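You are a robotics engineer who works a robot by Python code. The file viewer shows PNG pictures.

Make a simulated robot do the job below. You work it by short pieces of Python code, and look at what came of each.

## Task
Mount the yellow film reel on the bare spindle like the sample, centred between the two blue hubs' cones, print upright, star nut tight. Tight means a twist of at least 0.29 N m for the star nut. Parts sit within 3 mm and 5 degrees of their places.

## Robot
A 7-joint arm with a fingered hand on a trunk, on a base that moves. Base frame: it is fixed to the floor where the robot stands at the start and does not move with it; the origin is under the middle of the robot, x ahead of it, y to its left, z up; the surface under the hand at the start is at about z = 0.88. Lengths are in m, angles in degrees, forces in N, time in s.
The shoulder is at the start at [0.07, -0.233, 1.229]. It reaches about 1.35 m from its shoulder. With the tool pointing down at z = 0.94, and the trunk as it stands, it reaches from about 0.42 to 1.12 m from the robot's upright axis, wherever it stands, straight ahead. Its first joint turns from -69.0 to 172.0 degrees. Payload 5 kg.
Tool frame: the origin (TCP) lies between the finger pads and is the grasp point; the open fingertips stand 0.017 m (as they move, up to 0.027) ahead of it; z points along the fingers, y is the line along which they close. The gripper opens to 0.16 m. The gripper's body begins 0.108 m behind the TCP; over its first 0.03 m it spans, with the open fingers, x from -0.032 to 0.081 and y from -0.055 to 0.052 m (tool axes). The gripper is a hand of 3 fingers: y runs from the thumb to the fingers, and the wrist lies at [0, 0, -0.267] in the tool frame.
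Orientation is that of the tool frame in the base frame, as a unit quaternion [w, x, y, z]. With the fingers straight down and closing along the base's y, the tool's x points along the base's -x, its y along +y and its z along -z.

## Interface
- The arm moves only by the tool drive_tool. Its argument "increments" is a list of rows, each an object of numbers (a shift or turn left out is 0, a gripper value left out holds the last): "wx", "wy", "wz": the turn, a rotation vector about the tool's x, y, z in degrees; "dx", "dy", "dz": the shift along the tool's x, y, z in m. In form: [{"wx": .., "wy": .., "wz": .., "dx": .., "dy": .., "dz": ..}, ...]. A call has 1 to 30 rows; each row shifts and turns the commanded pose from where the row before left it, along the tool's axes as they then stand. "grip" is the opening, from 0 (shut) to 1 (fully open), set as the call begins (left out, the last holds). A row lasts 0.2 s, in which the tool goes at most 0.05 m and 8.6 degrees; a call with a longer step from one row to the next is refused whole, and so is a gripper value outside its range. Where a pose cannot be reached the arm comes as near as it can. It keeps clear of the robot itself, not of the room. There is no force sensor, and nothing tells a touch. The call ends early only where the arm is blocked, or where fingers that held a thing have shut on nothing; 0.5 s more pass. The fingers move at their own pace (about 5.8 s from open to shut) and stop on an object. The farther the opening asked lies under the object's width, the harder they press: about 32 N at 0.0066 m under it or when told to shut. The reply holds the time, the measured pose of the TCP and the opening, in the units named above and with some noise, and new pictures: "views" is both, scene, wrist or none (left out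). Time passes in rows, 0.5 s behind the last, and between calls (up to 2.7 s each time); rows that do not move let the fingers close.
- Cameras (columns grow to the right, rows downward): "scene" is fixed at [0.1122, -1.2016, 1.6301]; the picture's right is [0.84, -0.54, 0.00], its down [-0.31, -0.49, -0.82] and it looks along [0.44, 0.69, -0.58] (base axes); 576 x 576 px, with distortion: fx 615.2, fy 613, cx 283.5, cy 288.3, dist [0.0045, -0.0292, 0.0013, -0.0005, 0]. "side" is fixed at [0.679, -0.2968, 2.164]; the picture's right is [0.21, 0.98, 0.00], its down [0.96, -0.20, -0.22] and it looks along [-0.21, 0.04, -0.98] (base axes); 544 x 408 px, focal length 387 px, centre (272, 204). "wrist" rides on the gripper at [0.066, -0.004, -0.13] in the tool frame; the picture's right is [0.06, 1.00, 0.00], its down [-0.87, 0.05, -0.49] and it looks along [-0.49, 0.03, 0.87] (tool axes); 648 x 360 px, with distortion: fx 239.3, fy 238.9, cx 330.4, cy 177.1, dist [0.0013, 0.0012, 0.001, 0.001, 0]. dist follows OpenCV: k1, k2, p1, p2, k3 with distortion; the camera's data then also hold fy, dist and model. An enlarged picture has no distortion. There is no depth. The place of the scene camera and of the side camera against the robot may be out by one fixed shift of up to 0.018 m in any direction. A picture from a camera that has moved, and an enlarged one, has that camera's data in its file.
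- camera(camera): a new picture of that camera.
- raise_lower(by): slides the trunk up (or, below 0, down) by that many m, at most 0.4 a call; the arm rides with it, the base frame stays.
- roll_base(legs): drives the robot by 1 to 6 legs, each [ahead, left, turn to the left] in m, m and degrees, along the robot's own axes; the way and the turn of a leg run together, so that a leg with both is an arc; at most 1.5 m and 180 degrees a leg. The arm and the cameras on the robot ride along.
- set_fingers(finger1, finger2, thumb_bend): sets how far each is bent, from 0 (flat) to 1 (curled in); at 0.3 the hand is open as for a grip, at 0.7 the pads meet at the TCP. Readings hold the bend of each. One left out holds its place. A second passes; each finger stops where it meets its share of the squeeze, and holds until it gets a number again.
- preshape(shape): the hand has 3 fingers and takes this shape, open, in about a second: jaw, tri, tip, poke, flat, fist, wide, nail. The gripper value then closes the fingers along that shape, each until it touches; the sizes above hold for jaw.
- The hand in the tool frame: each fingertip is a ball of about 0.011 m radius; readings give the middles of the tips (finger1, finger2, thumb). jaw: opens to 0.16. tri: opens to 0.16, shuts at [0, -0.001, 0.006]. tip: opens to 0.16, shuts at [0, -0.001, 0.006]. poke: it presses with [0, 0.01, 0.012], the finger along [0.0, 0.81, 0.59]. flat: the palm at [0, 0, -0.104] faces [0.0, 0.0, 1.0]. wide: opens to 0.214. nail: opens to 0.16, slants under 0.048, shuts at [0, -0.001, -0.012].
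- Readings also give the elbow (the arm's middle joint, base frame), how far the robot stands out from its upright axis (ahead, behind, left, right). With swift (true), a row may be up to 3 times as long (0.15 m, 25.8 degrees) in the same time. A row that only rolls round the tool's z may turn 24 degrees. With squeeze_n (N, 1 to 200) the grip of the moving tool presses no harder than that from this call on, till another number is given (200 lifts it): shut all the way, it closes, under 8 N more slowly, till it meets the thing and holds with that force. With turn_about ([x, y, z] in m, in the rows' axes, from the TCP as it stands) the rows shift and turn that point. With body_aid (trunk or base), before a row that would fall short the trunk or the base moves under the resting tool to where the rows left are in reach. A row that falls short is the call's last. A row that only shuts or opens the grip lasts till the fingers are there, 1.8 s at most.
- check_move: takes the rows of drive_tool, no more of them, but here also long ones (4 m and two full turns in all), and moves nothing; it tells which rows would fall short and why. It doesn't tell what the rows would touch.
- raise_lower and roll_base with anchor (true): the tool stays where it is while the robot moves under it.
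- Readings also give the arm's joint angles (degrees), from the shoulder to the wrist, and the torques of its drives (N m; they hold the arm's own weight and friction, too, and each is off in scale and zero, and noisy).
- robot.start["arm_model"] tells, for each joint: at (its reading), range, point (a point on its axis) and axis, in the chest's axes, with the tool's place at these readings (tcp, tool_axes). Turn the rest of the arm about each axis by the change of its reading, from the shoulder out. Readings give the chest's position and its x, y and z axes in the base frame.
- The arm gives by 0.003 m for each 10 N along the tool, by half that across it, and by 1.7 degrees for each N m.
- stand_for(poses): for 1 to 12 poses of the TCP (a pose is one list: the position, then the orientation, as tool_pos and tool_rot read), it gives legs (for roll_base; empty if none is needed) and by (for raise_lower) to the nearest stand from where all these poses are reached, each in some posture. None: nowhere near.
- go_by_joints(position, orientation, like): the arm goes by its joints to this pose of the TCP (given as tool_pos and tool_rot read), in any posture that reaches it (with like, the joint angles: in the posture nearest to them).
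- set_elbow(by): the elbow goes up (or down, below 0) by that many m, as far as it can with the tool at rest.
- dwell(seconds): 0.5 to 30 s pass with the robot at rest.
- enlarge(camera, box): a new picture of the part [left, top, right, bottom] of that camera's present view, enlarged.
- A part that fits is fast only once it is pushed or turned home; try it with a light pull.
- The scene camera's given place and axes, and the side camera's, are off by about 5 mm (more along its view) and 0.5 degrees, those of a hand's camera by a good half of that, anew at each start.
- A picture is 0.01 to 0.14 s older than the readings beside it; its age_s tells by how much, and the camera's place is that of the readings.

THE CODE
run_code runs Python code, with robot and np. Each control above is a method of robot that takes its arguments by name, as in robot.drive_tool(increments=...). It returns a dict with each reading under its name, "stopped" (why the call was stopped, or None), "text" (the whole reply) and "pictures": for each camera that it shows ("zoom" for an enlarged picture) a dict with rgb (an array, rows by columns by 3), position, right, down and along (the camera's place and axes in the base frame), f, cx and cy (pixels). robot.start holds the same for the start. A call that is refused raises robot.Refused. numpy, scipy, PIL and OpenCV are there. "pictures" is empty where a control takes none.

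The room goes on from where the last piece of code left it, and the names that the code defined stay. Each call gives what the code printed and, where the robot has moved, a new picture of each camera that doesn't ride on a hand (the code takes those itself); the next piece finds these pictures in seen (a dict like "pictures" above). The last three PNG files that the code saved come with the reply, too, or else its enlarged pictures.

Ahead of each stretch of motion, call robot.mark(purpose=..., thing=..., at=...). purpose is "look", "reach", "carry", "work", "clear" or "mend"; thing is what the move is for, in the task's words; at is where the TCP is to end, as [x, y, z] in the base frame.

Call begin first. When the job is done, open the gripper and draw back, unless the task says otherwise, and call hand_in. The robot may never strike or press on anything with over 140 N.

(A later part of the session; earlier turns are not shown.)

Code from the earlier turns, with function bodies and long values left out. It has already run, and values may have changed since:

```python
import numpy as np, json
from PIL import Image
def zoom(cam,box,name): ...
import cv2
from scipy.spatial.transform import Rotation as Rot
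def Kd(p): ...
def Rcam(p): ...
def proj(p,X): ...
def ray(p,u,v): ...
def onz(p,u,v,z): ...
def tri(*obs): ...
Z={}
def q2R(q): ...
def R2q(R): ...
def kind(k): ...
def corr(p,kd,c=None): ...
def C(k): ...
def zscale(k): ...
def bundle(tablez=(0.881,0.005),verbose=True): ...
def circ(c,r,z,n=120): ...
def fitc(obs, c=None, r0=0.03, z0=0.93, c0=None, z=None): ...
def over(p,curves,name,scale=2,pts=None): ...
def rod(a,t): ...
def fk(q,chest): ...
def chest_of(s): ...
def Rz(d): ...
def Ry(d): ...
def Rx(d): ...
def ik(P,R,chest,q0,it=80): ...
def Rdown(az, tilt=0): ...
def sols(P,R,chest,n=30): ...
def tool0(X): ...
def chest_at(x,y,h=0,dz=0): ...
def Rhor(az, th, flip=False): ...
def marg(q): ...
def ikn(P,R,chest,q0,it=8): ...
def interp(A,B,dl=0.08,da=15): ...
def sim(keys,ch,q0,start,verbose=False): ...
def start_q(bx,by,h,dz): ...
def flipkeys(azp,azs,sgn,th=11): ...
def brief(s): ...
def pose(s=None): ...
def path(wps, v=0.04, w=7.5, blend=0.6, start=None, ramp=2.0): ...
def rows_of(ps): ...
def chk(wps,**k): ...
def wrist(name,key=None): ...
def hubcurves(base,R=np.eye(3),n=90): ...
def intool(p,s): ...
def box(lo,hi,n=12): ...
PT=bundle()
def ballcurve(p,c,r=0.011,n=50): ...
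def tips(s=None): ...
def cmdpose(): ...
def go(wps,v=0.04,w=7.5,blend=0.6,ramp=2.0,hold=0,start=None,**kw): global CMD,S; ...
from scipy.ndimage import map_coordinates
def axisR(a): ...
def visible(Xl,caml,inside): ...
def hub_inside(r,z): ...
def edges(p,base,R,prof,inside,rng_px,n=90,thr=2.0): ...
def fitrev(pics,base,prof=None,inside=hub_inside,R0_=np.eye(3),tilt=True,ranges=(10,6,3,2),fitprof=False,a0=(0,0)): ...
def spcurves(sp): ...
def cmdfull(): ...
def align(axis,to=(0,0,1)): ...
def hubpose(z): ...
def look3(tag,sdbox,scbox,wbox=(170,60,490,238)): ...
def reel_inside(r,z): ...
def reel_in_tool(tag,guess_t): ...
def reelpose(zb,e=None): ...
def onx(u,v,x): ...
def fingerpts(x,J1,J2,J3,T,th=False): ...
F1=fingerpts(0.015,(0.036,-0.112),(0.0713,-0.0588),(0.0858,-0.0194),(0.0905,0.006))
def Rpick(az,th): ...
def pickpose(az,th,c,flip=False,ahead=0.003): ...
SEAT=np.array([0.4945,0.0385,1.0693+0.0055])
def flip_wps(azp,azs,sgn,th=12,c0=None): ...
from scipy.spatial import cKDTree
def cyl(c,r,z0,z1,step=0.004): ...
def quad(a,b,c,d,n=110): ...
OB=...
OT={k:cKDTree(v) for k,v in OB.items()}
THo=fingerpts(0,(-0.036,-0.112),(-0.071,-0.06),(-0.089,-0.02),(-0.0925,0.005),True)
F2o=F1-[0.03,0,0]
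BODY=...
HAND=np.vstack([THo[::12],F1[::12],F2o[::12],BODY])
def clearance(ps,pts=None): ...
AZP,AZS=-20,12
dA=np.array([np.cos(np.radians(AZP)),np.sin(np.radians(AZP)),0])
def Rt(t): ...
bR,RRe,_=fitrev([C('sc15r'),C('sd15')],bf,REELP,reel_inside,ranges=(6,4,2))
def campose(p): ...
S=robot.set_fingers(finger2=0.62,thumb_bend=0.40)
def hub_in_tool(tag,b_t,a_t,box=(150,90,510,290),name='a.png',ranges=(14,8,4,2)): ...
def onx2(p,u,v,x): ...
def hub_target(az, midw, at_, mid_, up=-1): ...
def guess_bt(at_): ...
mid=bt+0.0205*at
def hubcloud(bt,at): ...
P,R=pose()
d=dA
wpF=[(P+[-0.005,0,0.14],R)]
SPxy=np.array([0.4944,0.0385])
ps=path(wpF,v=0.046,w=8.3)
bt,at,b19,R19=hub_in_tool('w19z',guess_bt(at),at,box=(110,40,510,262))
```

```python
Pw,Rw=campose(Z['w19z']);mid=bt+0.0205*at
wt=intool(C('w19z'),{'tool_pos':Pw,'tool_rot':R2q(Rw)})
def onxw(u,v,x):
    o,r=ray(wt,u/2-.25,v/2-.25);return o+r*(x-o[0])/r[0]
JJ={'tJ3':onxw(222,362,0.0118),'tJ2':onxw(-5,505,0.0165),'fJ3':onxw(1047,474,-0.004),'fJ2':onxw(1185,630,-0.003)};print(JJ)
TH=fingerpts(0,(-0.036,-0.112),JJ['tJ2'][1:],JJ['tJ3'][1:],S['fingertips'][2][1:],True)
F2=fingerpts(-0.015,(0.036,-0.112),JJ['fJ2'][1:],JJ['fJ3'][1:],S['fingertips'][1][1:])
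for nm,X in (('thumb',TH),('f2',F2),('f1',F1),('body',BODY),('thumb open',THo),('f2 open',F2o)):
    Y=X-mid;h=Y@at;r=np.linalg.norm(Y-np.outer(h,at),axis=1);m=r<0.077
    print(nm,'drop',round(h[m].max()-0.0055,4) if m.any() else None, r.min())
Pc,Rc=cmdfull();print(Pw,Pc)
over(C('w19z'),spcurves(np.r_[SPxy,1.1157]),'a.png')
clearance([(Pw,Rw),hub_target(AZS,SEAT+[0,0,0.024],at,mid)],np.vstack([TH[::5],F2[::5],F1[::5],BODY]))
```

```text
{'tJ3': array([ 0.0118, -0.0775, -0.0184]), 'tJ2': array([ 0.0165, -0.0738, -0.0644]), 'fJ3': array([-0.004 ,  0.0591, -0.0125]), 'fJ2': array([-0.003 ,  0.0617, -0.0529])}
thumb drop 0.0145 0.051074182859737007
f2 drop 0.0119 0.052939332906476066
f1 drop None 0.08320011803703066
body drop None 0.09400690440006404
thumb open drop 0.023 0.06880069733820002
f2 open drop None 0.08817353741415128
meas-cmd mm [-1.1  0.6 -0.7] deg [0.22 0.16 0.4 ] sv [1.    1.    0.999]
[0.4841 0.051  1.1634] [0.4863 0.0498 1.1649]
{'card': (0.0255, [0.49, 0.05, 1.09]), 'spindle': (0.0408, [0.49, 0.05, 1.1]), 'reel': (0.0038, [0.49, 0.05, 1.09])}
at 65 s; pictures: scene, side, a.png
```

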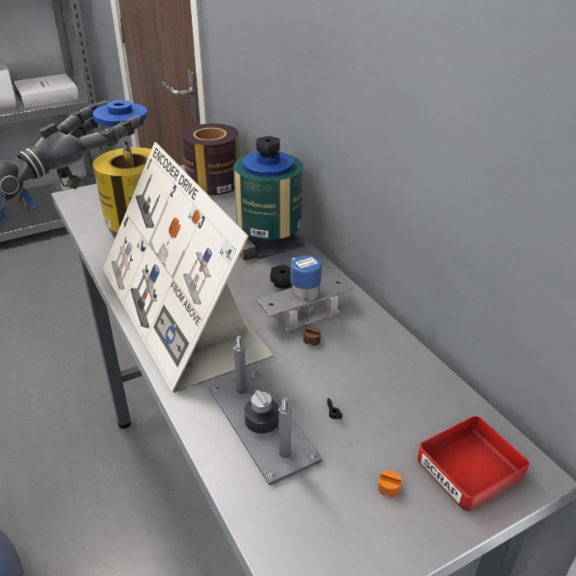

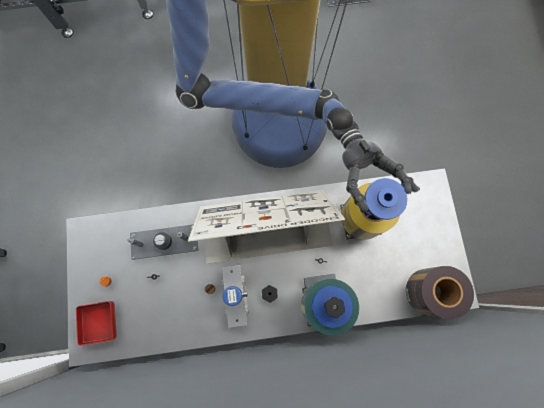

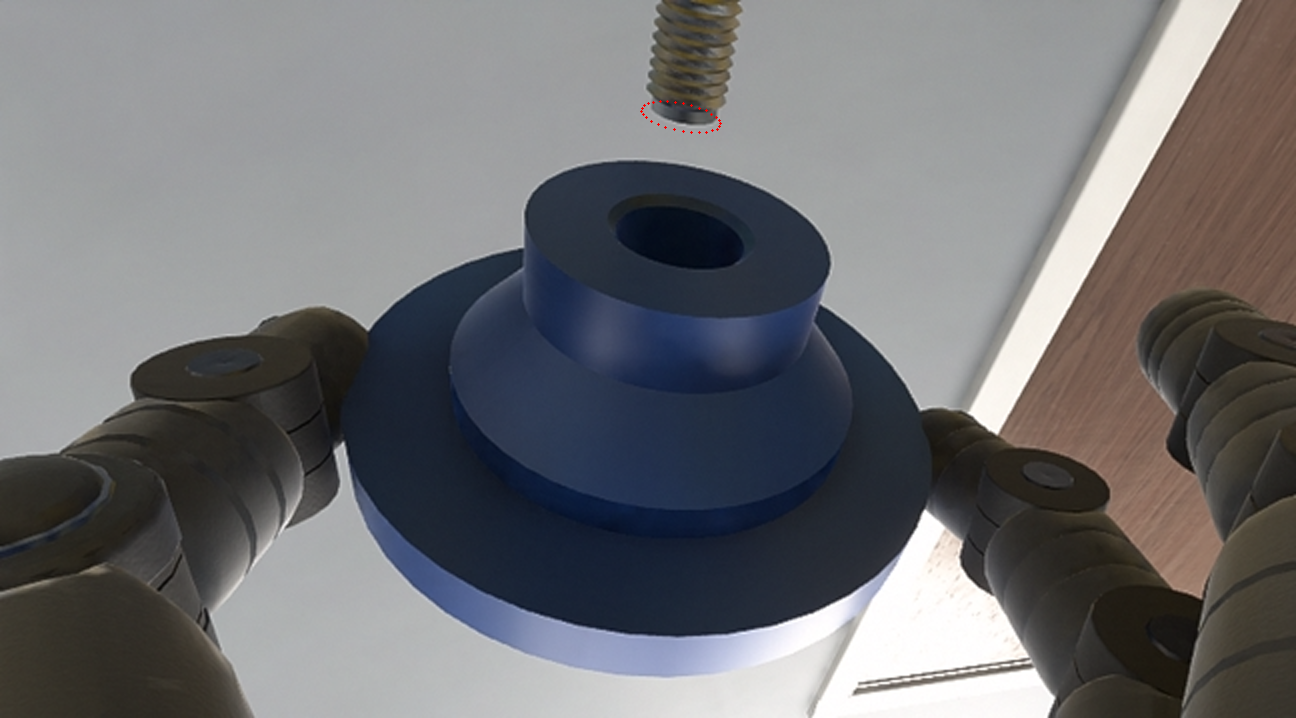

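```python
st=(Pw+[0.0012,-0.0003,0.001],Rot.from_rotvec(np.radians([-0.1,-0.08,-0.2])).as_matrix()@Rw)
go([hub_target(AZS,np.r_[SPxy,1.152],at,mid),hub_target(AZS,np.r_[SPxy,1.124],at,mid)],v=0.01,ramp=1,start=st)
bt20,at20,b20,R20=hub_in_tool('w20z',bt,at,box=(110,40,510,262))
Z['sc20']=zoom('scene',[70,90,190,210],'b.png');Z['sd20']=zoom('side',[325,160,435,243],'c.png')
b20f,R20f,_=fitrev([C('sc20'),C('sd20')],b20,R0_=Rx(180),a0=-R20[:2,2])
```

```text
6 rows; err mm [ 1.3 -0.8  1. ] deg [-0.03  0.16 -0.06]
{'stopped': None, 'time_s': 66.0, 'tool_pos': [0.488, 0.0481, 1.1164], 'tool_rot': [0.782, -0.103, 0.614, 0.033], 'gripper_width': 0.1497, 'bend': [0.3, 0.49, 0.39], 'fingertips': [[0.015, 0.0898, 0.0055], [-0.0145, 0.05, 0.0119], [0.0003, -0.0743, 0.0062]], 'joint angles': [21.3, 13.6, -71.8, 102.2, 55.1, -10.3, -88.0], 'joint torques': [26.19, -8.13, 10.3, 14.0, 0.61, 2.58, -0.4], 'elbow': [-0.0249, -0.4115, 1.0147], 'robot x, y, heading': [-0.2766, -0.0614, -5.1]}
base [0.4959 0.0389 1.1465] tilt deg [-0.53 -0.  ] n [196] med 0.7
mid in tool [-0.0076 -0.0126  0.0079] axis [ 0.9685  0.1189 -0.2189] world axis [ 0.0073  0.0007 -1.    ]
tips h [ 0.0346 -0.0001  0.0007] r [0.099  0.0631 0.0622]
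base [0.4966 0.0383 1.1481] tilt deg [ 1.1  -0.01] n [346, 335] med 0.31
at 66 s; pictures: scene, side, a.png, b.png, c.png
```

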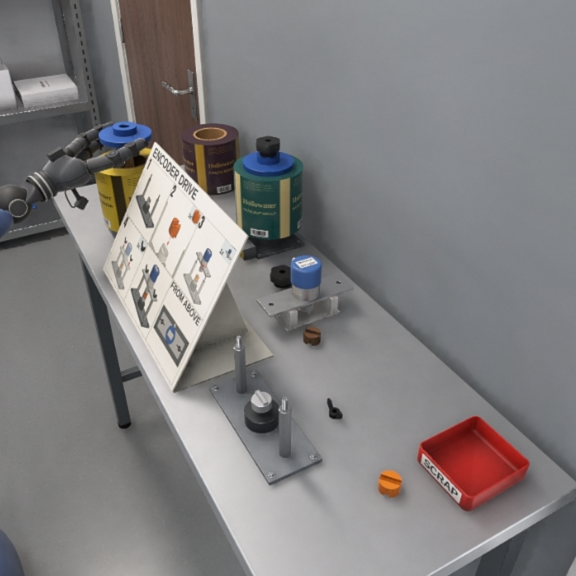

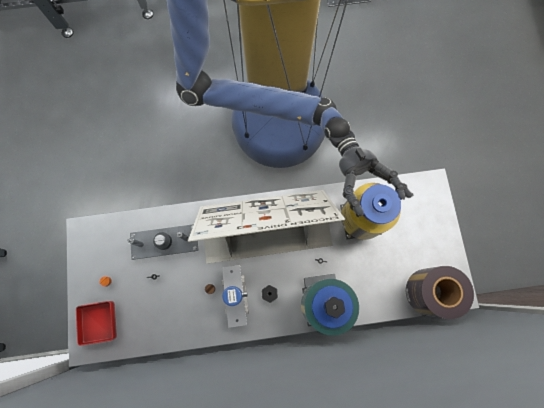

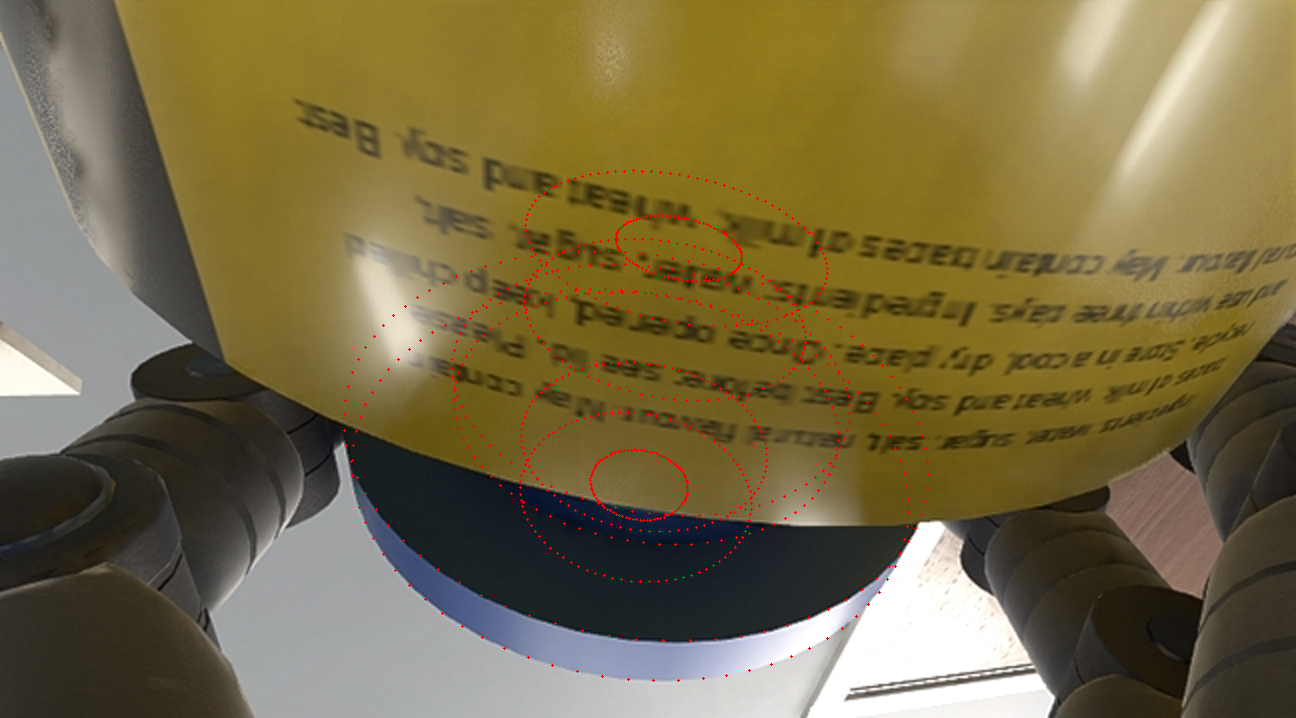

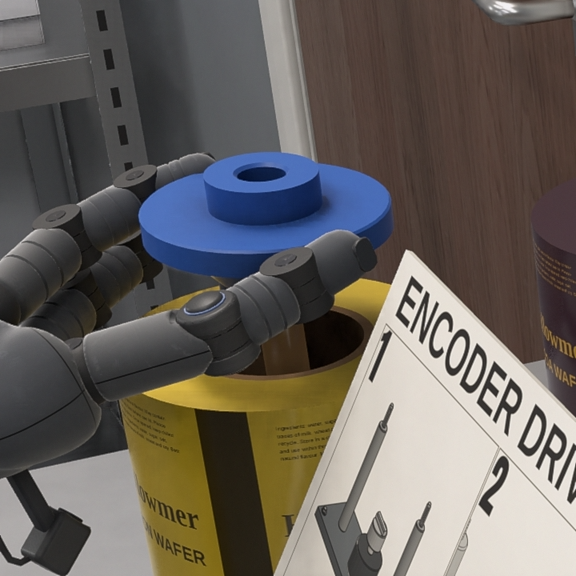

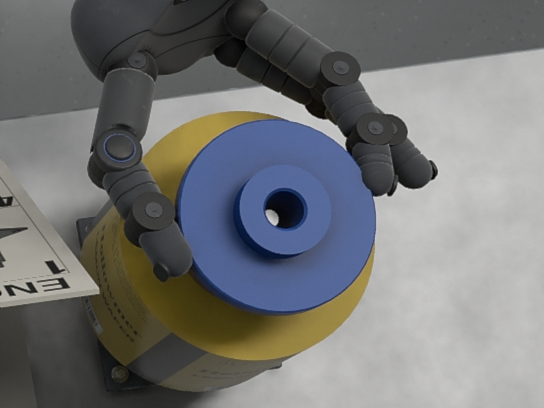

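```python
P,R=pose()
go([(P+[-0.0016,0.0002,-0.006],R),(P+[-0.0016,0.0002,-0.035],R)],v=0.009,ramp=1,start=(P,R))
Z['sc21']=zoom('scene',[70,100,190,220],'b.png');Z['sd21']=zoom('side',[320,163,430,246],'c.png')
b21f,R21f,_=fitrev([C('sc21'),C('sd21')],b20f+[-0.0016,0,-0.035],R0_=Rx(180))
wrist('a.png')
```

```text
5 rows; err mm [ 0.6 -1.1 -2.4] deg [-0. -0.  0.]
{'stopped': None, 'time_s': 67.5, 'tool_pos': [0.487, 0.0472, 1.079], 'tool_rot': [0.782, -0.103, 0.614, 0.033], 'gripper_width': 0.1496, 'bend': [0.3, 0.49, 0.39], 'fingertips': [[0.015, 0.0898, 0.0055], [-0.0145, 0.05, 0.0119], [-0.0002, -0.0728, 0.0056]], 'joint angles': [20.4, 13.4, -72.5, 98.6, 55.4, -7.3, -85.6], 'joint torques': [24.01, -7.92, 9.01, 13.23, 0.62, 2.36, -0.37], 'elbow': [-0.0346, -0.4107, 1.0078], 'robot x, y, heading': [-0.2766, -0.0614, -5.1]}
base [0.4946 0.0381 1.1114] tilt deg [ 0.18 -0.18] n [331, 285] med 0.44
at 67 s; pictures: scene, side, b.png, c.png, a.png
```

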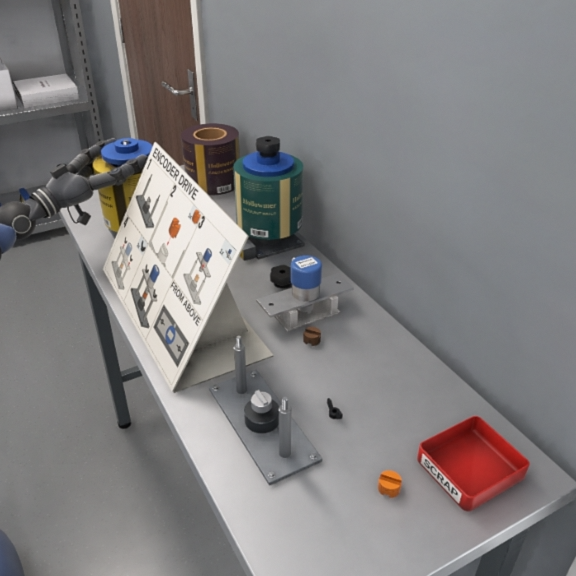

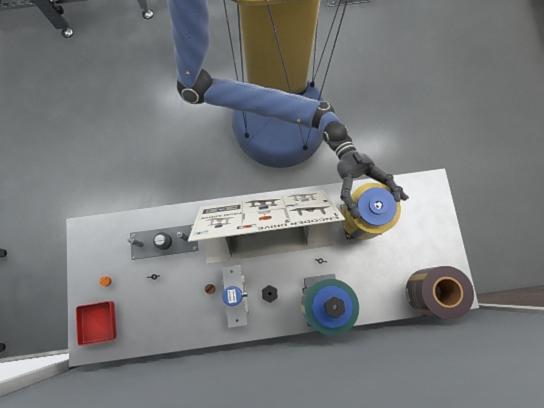

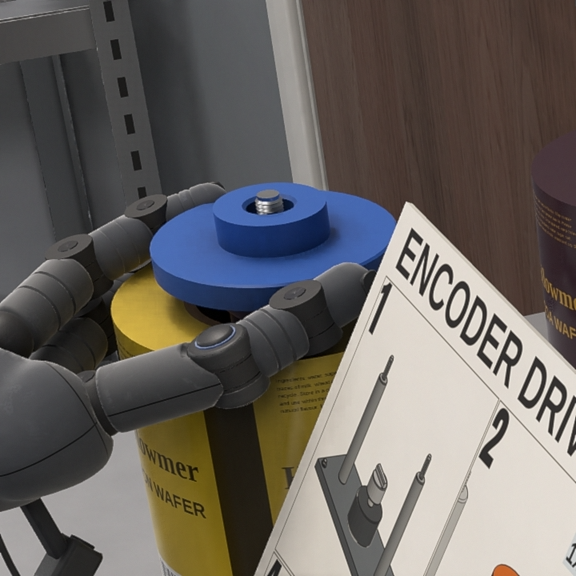

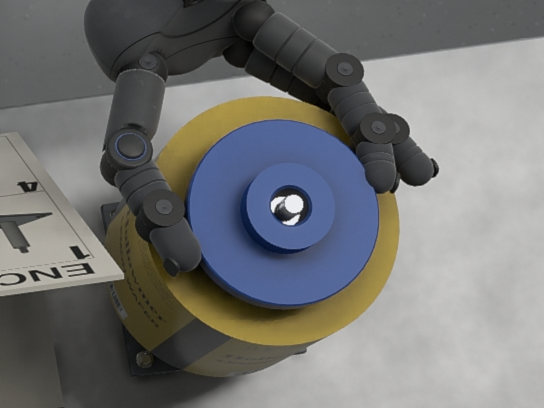

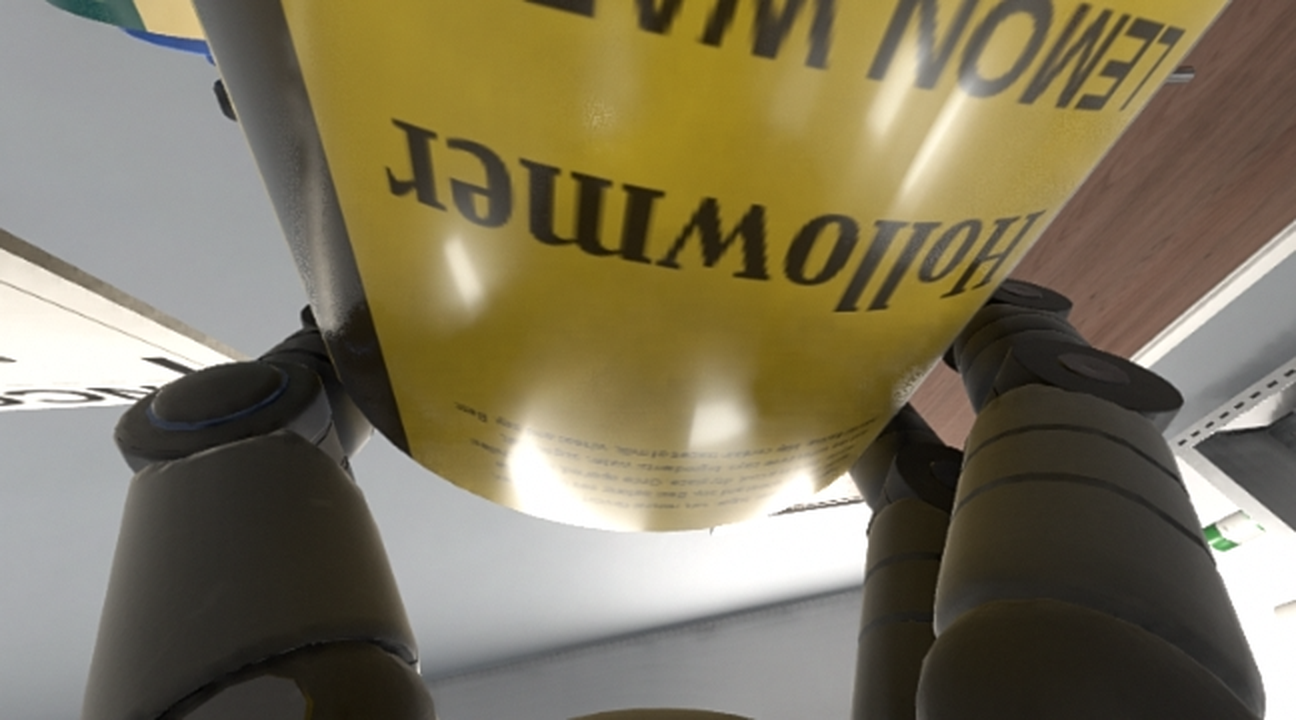

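```python
P,R=pose()
robot.mark(purpose='clear',thing='upper blue hub',at=[float(x) for x in P+[-0.02,0,0.12]])
S=robot.set_fingers(finger2=0.42,thumb_bend=0.335);brief(S)
Z['sc22']=zoom('scene',[70,100,190,220],'b.png');Z['sd22']=zoom('side',[320,163,430,246],'c.png')
TOPP=[(0.055,0.026),(0.055,0.015),(0.025,0.0),(0.025,0.015),(0.0106,0.0015)]
b22,R22,_=fitrev([C('sc22'),C('sd22')],np.r_[SPxy,1.0953],TOPP,R0_=Rx(180))
fitrev([C('sc22'),C('sd22')],bR,[(0.075,0.14),(0.075,0)],reel_inside,ranges=(5,3,2),tilt=False)
over(C('sc22'),hubcurves(b22,R22),'a.png')
```

```text
{'stopped': None, 'time_s': 68.7, 'tool_pos': [0.4872, 0.0474, 1.0792], 'tool_rot': [0.782, -0.104, 0.614, 0.032], 'gripper_width': 0.1769, 'bend': [0.3, 0.42, 0.33], 'fingertips': [[0.015, 0.0898, 0.0055], [-0.0153, 0.0655, 0.0112], [-0.0003, -0.1016, -0.0016]], 'joint angles': [20.4, 13.4, -72.4, 98.6, 55.4, -7.3, -85.7], 'joint torques': [23.54, -6.41, 9.47, 12.45, 0.61, 1.79, -0.32], 'elbow': [-0.0346, -0.4107, 1.0078], 'robot x, y, heading': [-0.2766, -0.0613, -5.1]}
base [0.4943 0.0392 1.0958] tilt deg [0.02 0.1 ] n [272, 297] med 0.51
base [0.493  0.0388 0.9293] tilt deg [ 0. -0.] n [50, 110] med 0.28
at 69 s; pictures: scene, side, b.png, c.png, a.png
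```

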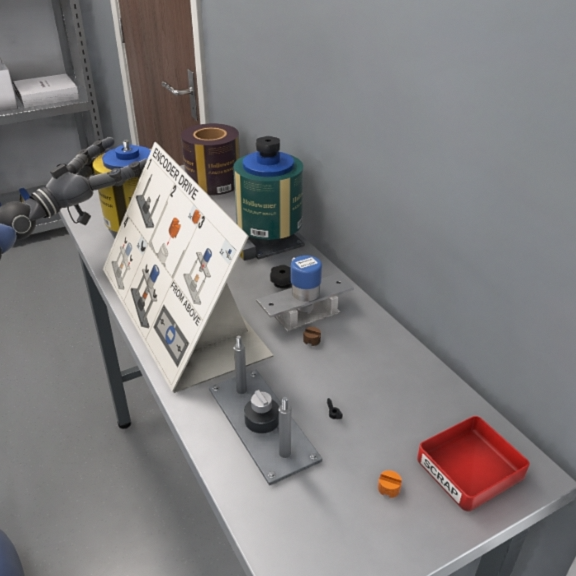

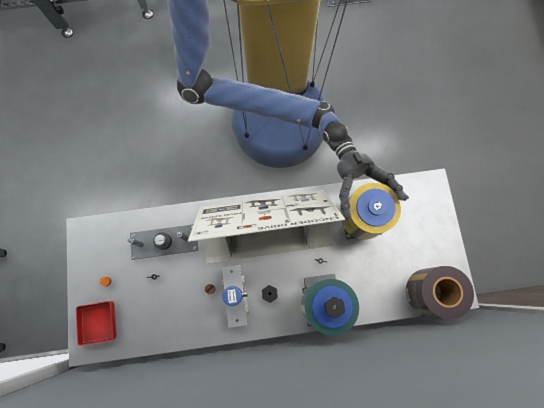

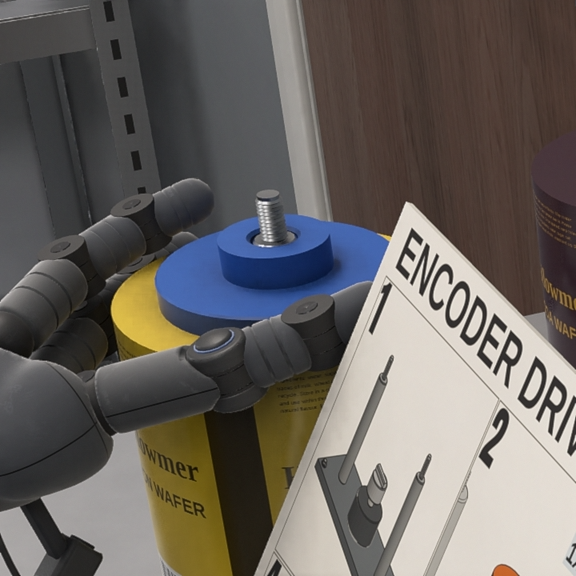

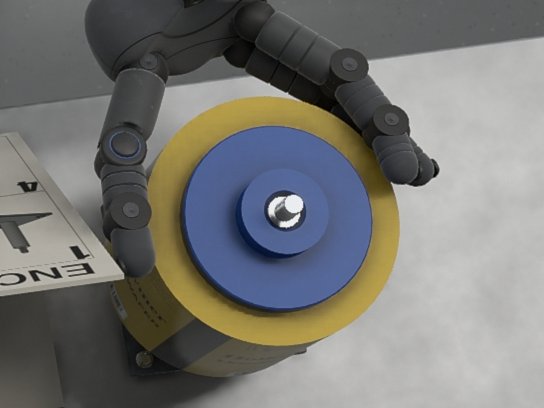

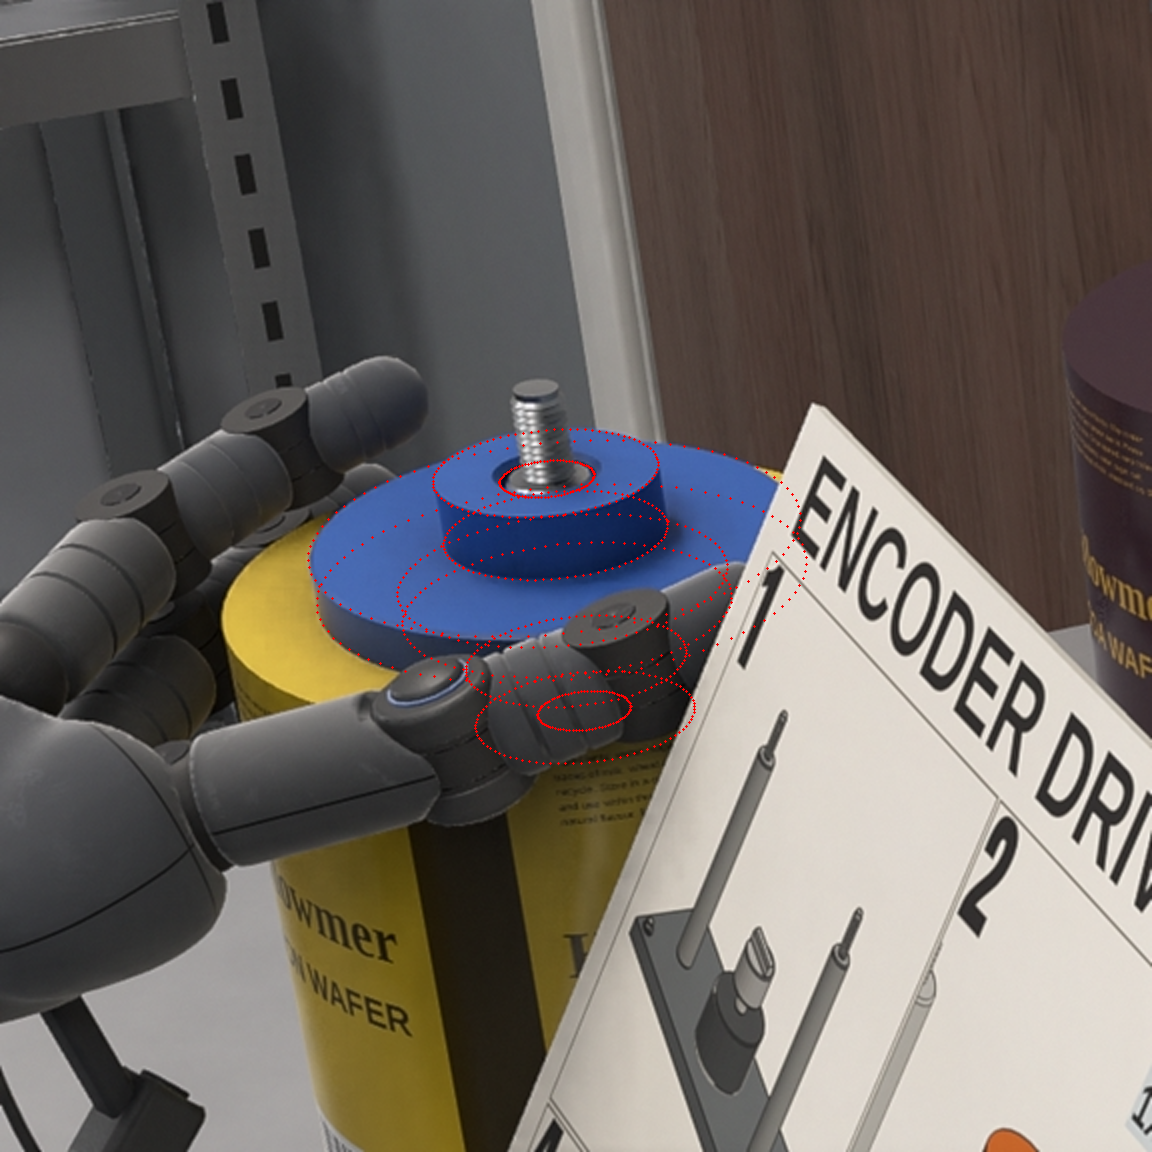

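```python
OB['tophub']=np.vstack([cyl(SPxy,0.055,1.0693,1.0808),cyl(SPxy,0.025,1.0808,1.0958)]);OT['tophub']=cKDTree(OB['tophub'])
NUT=PT['nut'].copy()
p=C('sd_nut');g=cv2.GaussianBlur(p['rgb'].mean(2).astype(np.float32),(0,0),1)
ang=np.arange(0,360,5);rr=np.arange(0.018,0.033,0.0002);prof=[]
for a in ang:
    X=NUT+np.outer(rr,[np.cos(np.radians(a)),np.sin(np.radians(a)),0])-[0,0,0.002];uv=proj(p,X)
    v=map_coordinates(g,[uv[:,1],uv[:,0]],order=1);prof.append(rr[np.argmax(np.gradient(v))])
t=np.radians(ang);A=np.c_[np.ones_like(t),np.cos(t),np.sin(t),np.cos(6*t),np.sin(6*t)];co=np.linalg.lstsq(A,prof,rcond=None)[0]
print(co,'lobe az',np.degrees(np.arctan2(co[4],co[3]))/6,max(prof),min(prof))
ch=chest_of(S);P,R=pose()
upP=P+[-0.04,0.02,0.19]
qup,e=ik(upP,R,ch,S['joint angles']);print(np.round(qup))
RN=Rdown(230)
qn,e=ik(np.array([0.67,-0.31,0.905]),RN,ch,[95,20,-120,60,-66,22,0]);qn,e=ikn(np.array([0.67,-0.31,0.905]),RN,ch,qn,30);print(np.round(qn),fk(qn,ch)[2][3:6])
hi=np.array([0.65,-0.29,1.22])
qh,e=ik(hi,RN,ch,qn);qh,e=ikn(hi,RN,ch,qh,30);print(np.round(qh))
for t in np.linspace(0,1,9):
    p_,Rr,pts,_=fk(qup+(qh-qup)*t,ch);print('   ',np.round(p_,2),np.round(Rr[:,2],2),np.round(Rr[:,0],2),'wrist',np.round(pts[5],2),'elbow',np.round(pts[3],2))
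```

```text
[ 0.026  -0.0001  0.      0.001  -0.0012] lobe az -8.457774369852954 0.02759999999999994 0.02419999999999996
[  24.   10.  -71.  117.   58.  -22. -104.]
[  84.   14. -120.   51.  -62.   14.  -13.] [[ 0.3068 -0.4485  1.4495]
 [ 0.6561 -0.2916  1.2631]
 [ 0.67   -0.3101  1.1717]]
[ 111.   17. -127.   71.  -67.   28.   -2.]
    [0.45 0.07 1.27] [0.95 0.2  0.22] [ 0.24 -0.08 -0.97] wrist [0.19 0.01 1.21] elbow [-0.   -0.38  1.02]
    [0.43 0.2  1.31] [0.77 0.53 0.36] [ 0.45 -0.04 -0.89] wrist [0.23 0.06 1.21] elbow [ 0.09 -0.4   1.07]
    [0.41 0.3  1.28] [0.52 0.8  0.31] [ 0.53 -0.01 -0.85] wrist [0.27 0.08 1.2 ] elbow [ 0.16 -0.41  1.14]
    [0.39 0.34 1.2 ] [0.27 0.96 0.08] [ 0.51 -0.07 -0.85] wrist [0.32 0.08 1.18] elbow [ 0.22 -0.43  1.22]
    [0.42 0.31 1.11] [ 0.1   0.96 -0.25] [ 0.44 -0.27 -0.86] wrist [0.39 0.05 1.18] elbow [ 0.27 -0.44  1.31]
    [0.47 0.21 1.04] [ 0.02  0.81 -0.58] [ 0.31 -0.56 -0.77] wrist [ 0.47 -0.01  1.2 ] elbow [ 0.3  -0.45  1.4 ]
    [0.55 0.06 1.03] [ 0.01  0.56 -0.83] [ 0.09 -0.83 -0.55] wrist [ 0.55 -0.09  1.26] elbow [ 0.31 -0.46  1.5 ]
    [ 0.62 -0.12  1.1 ] [ 0.02  0.26 -0.97] [-0.25 -0.93 -0.26] wrist [ 0.61 -0.19  1.35] elbow [ 0.3  -0.47  1.6 ]
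    [ 0.65 -0.29  1.22] [-0.  0. -1.] [-0.64 -0.77 -0.  ] wrist [ 0.65 -0.29  1.49] elbow [ 0.27 -0.48  1.7 ]
at 69 s; pictures: none, as the robot has not moved
```

```python
def selfmotion(P,R,ch,q0,n=160,step=4):
    out=[]
    for sg in (1,-1):
        q=np.array(q0,float);prev=None;seq=[]
        for k in range(n):
            p,Rr,pts,axs=fk(q,ch);J=np.r_[np.cross(axs,p-pts).T,0.3*axs.T];nv=np.linalg.svd(J)[2][-1]
            if prev is None: nv=nv*np.sign(nv[0])*sg
            elif nv@prev<0: nv=-nv
            prev=nv;q,e=ikn(P,R,ch,q+nv*step,0)
            if marg(q).min()<-25: break
            seq.append((q.copy(),fk(q,ch)[2][3]))
        out=out+seq if sg==1 else seq[::-1]+out
    return out
rvn=Rot.from_matrix(RN@R.T).as_rotvec();print(np.degrees(np.linalg.norm(rvn)))
q=qup
for t in np.linspace(0,1,7):
    Pi=upP+(hi-upP)*t;Ri=Rot.from_rotvec(rvn*t).as_matrix()@R
    q,e=ikn(Pi,Ri,ch,q,25)
    sm=selfmotion(Pi,Ri,ch,q)
    print(round(t,2),np.round(q),np.round(fk(q,ch)[2][3],2));print('    ',[(round(float(el[2]),2),int(marg(qq).min())) for qq,el in sm[::6]])
```

```text
106.21475765606162
0.0 [  18.    8.  -64.  118.   51.  -20. -106.] [-0.05 -0.36  0.99]
     [(1.17, -24), (1.08, -11), (1.01, 1), (0.98, 12), (0.97, 22), (0.99, 26), (1.04, 19), (1.11, 5), (1.19, -8), (1.27, -23)]
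0.17 [  23.   14.  -58.  124.   43.  -47. -102.] [-0.01 -0.43  1.02]
     [(1.15, -24), (1.05, -9), (0.99, 5), (0.97, 18), (0.99, 19), (1.04, 19), (1.12, 20), (1.2, 14), (1.29, 3), (1.38, -9), (1.47, -24)]
0.33 [ 25.  17. -37. 125. -11. -68. -66.] [ 0.01 -0.46  1.04]
     [(1.14, -23), (1.06, -10), (1.01, 2), (0.99, 14), (0.99, 18), (1.03, 18), (1.11, 18), (1.2, 18), (1.29, 18), (1.39, 18), (1.49, 18), (1.6, 18), (1.7, 11), (1.79, 0), (1.84, -10), (1.86, -19)]
0.5 [ 49.  23. -38. 117. -84. -57.   6.] [ 0.16 -0.53  1.2 ]
     [(1.11, -23), (1.15, -8), (1.24, 6), (1.33, 17), (1.43, 25), (1.52, 24), (1.62, 24), (1.71, 19), (1.8, 4), (1.86, -8), (1.9, -20)]
0.67 [ 80.  35. -74. 106. -74. -27.  15.] [ 0.22 -0.63  1.45]
     [(1.25, -22), (1.31, -9), (1.39, 2), (1.49, 15), (1.58, 25), (1.67, 31), (1.75, 16), (1.82, 1), (1.88, -11), (1.9, -23)]
0.83 [ 104.   30. -107.   92.  -65.    3.   11.] [ 0.24 -0.59  1.64]
     [(1.36, -23), (1.42, -12), (1.5, -1), (1.57, 9), (1.66, 23), (1.73, 19), (1.8, 4), (1.85, -8), (1.87, -20)]
1.0 [ 111.   17. -126.   71.  -67.   28.   -2.] [ 0.27 -0.48  1.7 ]
     [(1.46, -24), (1.51, -16), (1.57, -7), (1.63, 2), (1.69, 14), (1.75, 6), (1.78, -5), (1.81, -16)]
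at 69 s; pictures: none, as the robot has not moved
```

```python
RN=Rdown(231.5);rvn=Rot.from_matrix(RN@R.T).as_rotvec()
def Rt(t): return Rot.from_rotvec(rvn*t).as_matrix()@R
Pc,Rc=cmdfull()
w1=[(Pc+[-0.008,0.004,0.025],Rc),(Pc+[-0.025,0.012,0.09],Rc)]
w2=[(Pc+[-0.025,0.005,0.16],Rt(0.03)),([0.53,-0.08,1.27],Rt(0.4)),([0.63,-0.26,1.23],Rt(0.9)),([NUT[0],NUT[1],1.12],RN),([NUT[0],NUT[1],1.03],RN)]
THw=fingerpts(0,(-0.036,-0.112),(-0.074,-0.064),(-0.094,-0.026),(-0.1016,-0.0016),True)
p1=path(w1,v=0.03,start=(Pc,Rc),ramp=1);p2=path(w2,v=0.045,w=7.5,start=w1[-1],ramp=1.5)
clearance(p1[:1],np.vstack([THw[::4],F2[::5],F1[::5],BODY]));clearance(p1[1:],np.vstack([THw[::4],F2[::5],F1[::5],BODY]));clearance(p2)
txt=robot.check_move(increments=rows_of(p1+p2[1:]+[(np.array([NUT[0],NUT[1],0.905]),RN)]))['text'];print(txt)
```

```text
meas-cmd mm [ 0.4 -0.8 -1.1] deg [-0.11  0.1   0.21] sv [1.    0.999 0.999]
{'card': (0.0068, [0.49, 0.05, 1.08]), 'spindle': (0.0423, [0.49, 0.05, 1.08]), 'reel': (0.0028, [0.49, 0.05, 1.08]), 'tophub': (0.0057, [0.49, 0.05, 1.08])}
{'card': (0.0098, [0.48, 0.05, 1.09]), 'spindle': (0.0446, [0.48, 0.05, 1.09]), 'reel': (0.0057, [0.48, 0.05, 1.09]), 'tophub': (0.0133, [0.48, 0.05, 1.09])}
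{'card': (0.0541, [0.65, -0.28, 1.17]), 'reel': (0.0419, [0.46, 0.06, 1.17]), 'tophub': (0.0618, [0.46, 0.06, 1.17]), 'sample': (0.0677, [0.67, -0.31, 1.03]), 'encoder': (0.0679, [0.67, -0.31, 1.03])}
every row is in reach
fingertips at the last pose, as now bent (base frame): [[0.59, -0.266, 0.899], [0.628, -0.258, 0.893], [0.749, -0.373, 0.907]]
at 69 s; pictures: scene, side
```

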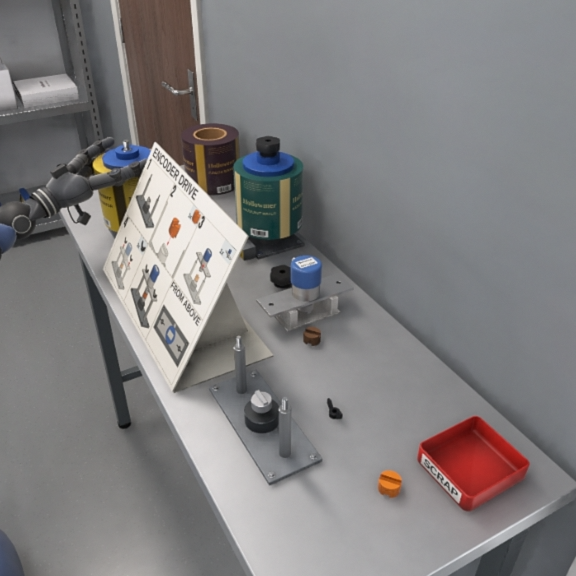

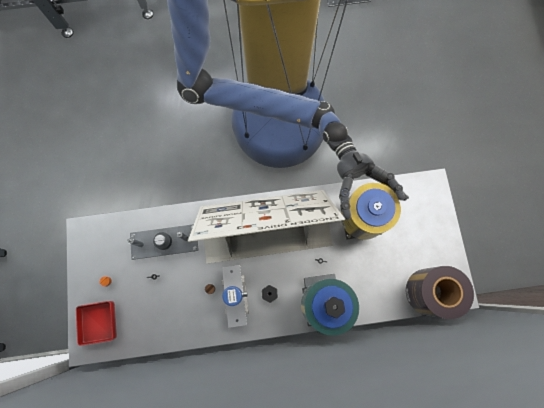

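```python
go(w1,v=0.03,ramp=1,start=(Pc,Rc))
robot.mark(purpose='reach',thing='star nut',at=[float(NUT[0]),float(NUT[1]),0.906])
w2[-1]=([NUT[0],NUT[1],1.04],RN)
go(w2,v=0.045,w=7.5,start=w1[-1],ramp=1.5,grip=0.42,hold=1)
wrist('a.png','w23')
Z['w23z']=zoom('wrist',[250,50,410,139],'b.png')
```

```text
5 rows; err mm [-0.2  1.   1.8] deg [-0.02  0.1   0.14]
{'stopped': None, 'time_s': 70.2, 'tool_pos': [0.4616, 0.0612, 1.1721], 'tool_rot': [0.782, -0.103, 0.614, 0.032], 'gripper_width': 0.1617, 'bend': [0.3, 0.42, 0.34], 'fingertips': [[0.015, 0.0898, 0.0055], [-0.0156, 0.0663, 0.0074], [0.0007, -0.0856, 0.005]], 'joint angles': [21.7, 12.8, -72.7, 109.0, 57.2, -14.5, -94.7], 'joint torques': [22.94, -6.64, 9.2, 11.53, 0.05, 1.66, -0.24], 'elbow': [-0.0238, -0.4048, 1.0119], 'robot x, y, heading': [-0.2766, -0.0614, -5.1]}
22 rows; err mm [-0.4  1.6  0.7] deg [-0.15  0.05  0.04]
{'stopped': None, 'time_s': 76.2, 'tool_pos': [0.6699, -0.3082, 1.0407], 'tool_rot': [-0.001, -0.435, 0.901, -0.001], 'gripper_width': 0.067, 'bend': [0.53, 0.54, 0.53], 'fingertips': [[0.0152, 0.044, 0.0058], [-0.0157, 0.044, 0.0069], [0.0, -0.046, 0.0044]], 'joint angles': [92.9, 18.4, -114.7, 61.7, -70.0, 13.1, -11.6], 'joint torques': [55.55, -0.36, 15.73, -7.89, -0.02, 0.18, -0.51], 'elbow': [0.3007, -0.4934, 1.5375], 'robot x, y, heading': [-0.2766, -0.0614, -5.1]}
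at 76 s; pictures: scene, side, a.png, b.png
```

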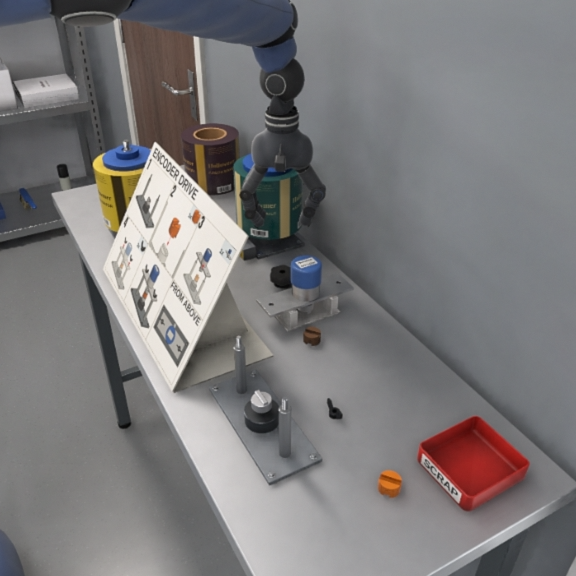

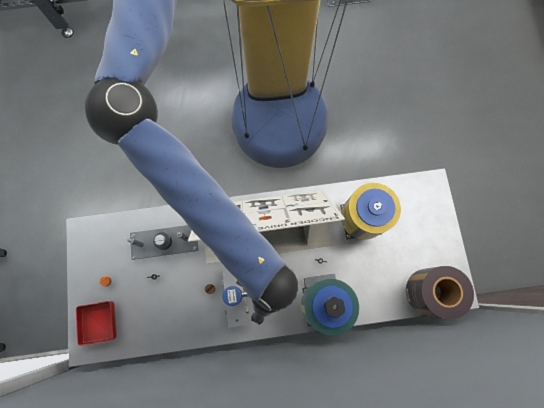

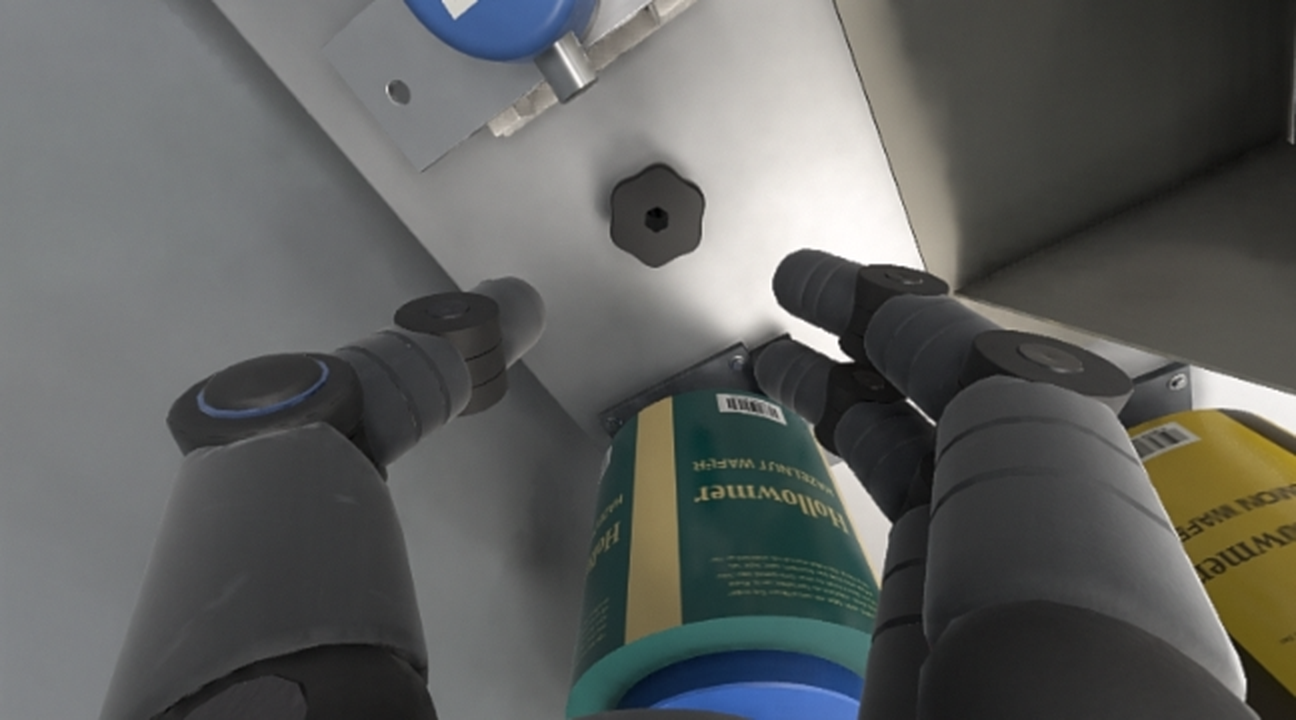

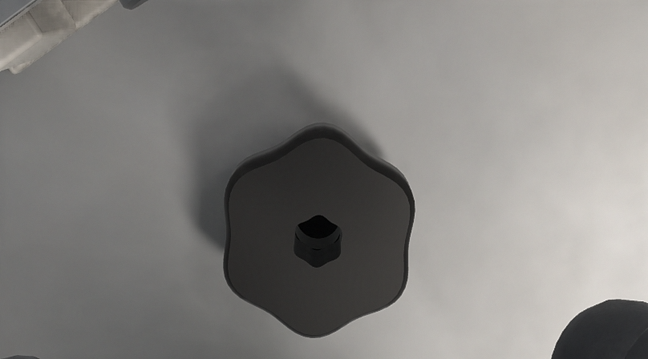

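```python
Pw,Rw=campose(Z['w23z'])
print(tri((C('w23z'),318,241),(C('sc_enc'),196.5,140)),onz(C('w23z'),318,241,0.909),Pw,cmdfull()[0])
def star(c,z,az,r0=0.026,amp=0.0016,n=120):
    t=np.linspace(0,2*np.pi,n);r=r0+amp*np.cos(6*(t-np.radians(az)));return np.c_[c[0]+r*np.cos(t),c[1]+r*np.sin(t),np.full(n,z)]
def nutcurves(c,az,h=0.029): return [star(c,c[2],az,0.0245),star(c,c[2]-0.002,az),star(c,c[2]-0.014,az),circ(c,0.018,c[2]-h,60),circ(c,0.0065,c[2],30)]
def bright(p,g=0.55):
    q=dict(p);q['rgb']=(255*(p['rgb']/255.)**g).astype(np.uint8);return q
Z['sc23']=zoom('scene',[255,250,305,300],'x.png')
over(bright(C('sc23')),nutcurves(NUT,-8.5),'a.png')
over(bright(C('w23z')),nutcurves(onz(C('w23z'),318,241,0.909),-8.5),'b.png')
over(bright(C('sc_samp')),nutcurves(PT['snut'],-4,0.030),'c.png',scale=4)
Image.open('c.png').crop((700,100,1400,700)).save('c.png')
```

```text
meas-cmd mm [0.3 1.9 0.4] deg [-0.06  0.06  0.02] sv [1. 1. 1.]
(array([ 0.6708, -0.31  ,  0.908 ]), [0.00042860330796869916, 0.0004286033079686527]) [ 0.671  -0.3104  0.909 ] [ 0.6703 -0.3087  1.0395] [ 0.6696 -0.3101  1.0403]
at 76 s; pictures: scene, side, a.png, b.png, c.png
```

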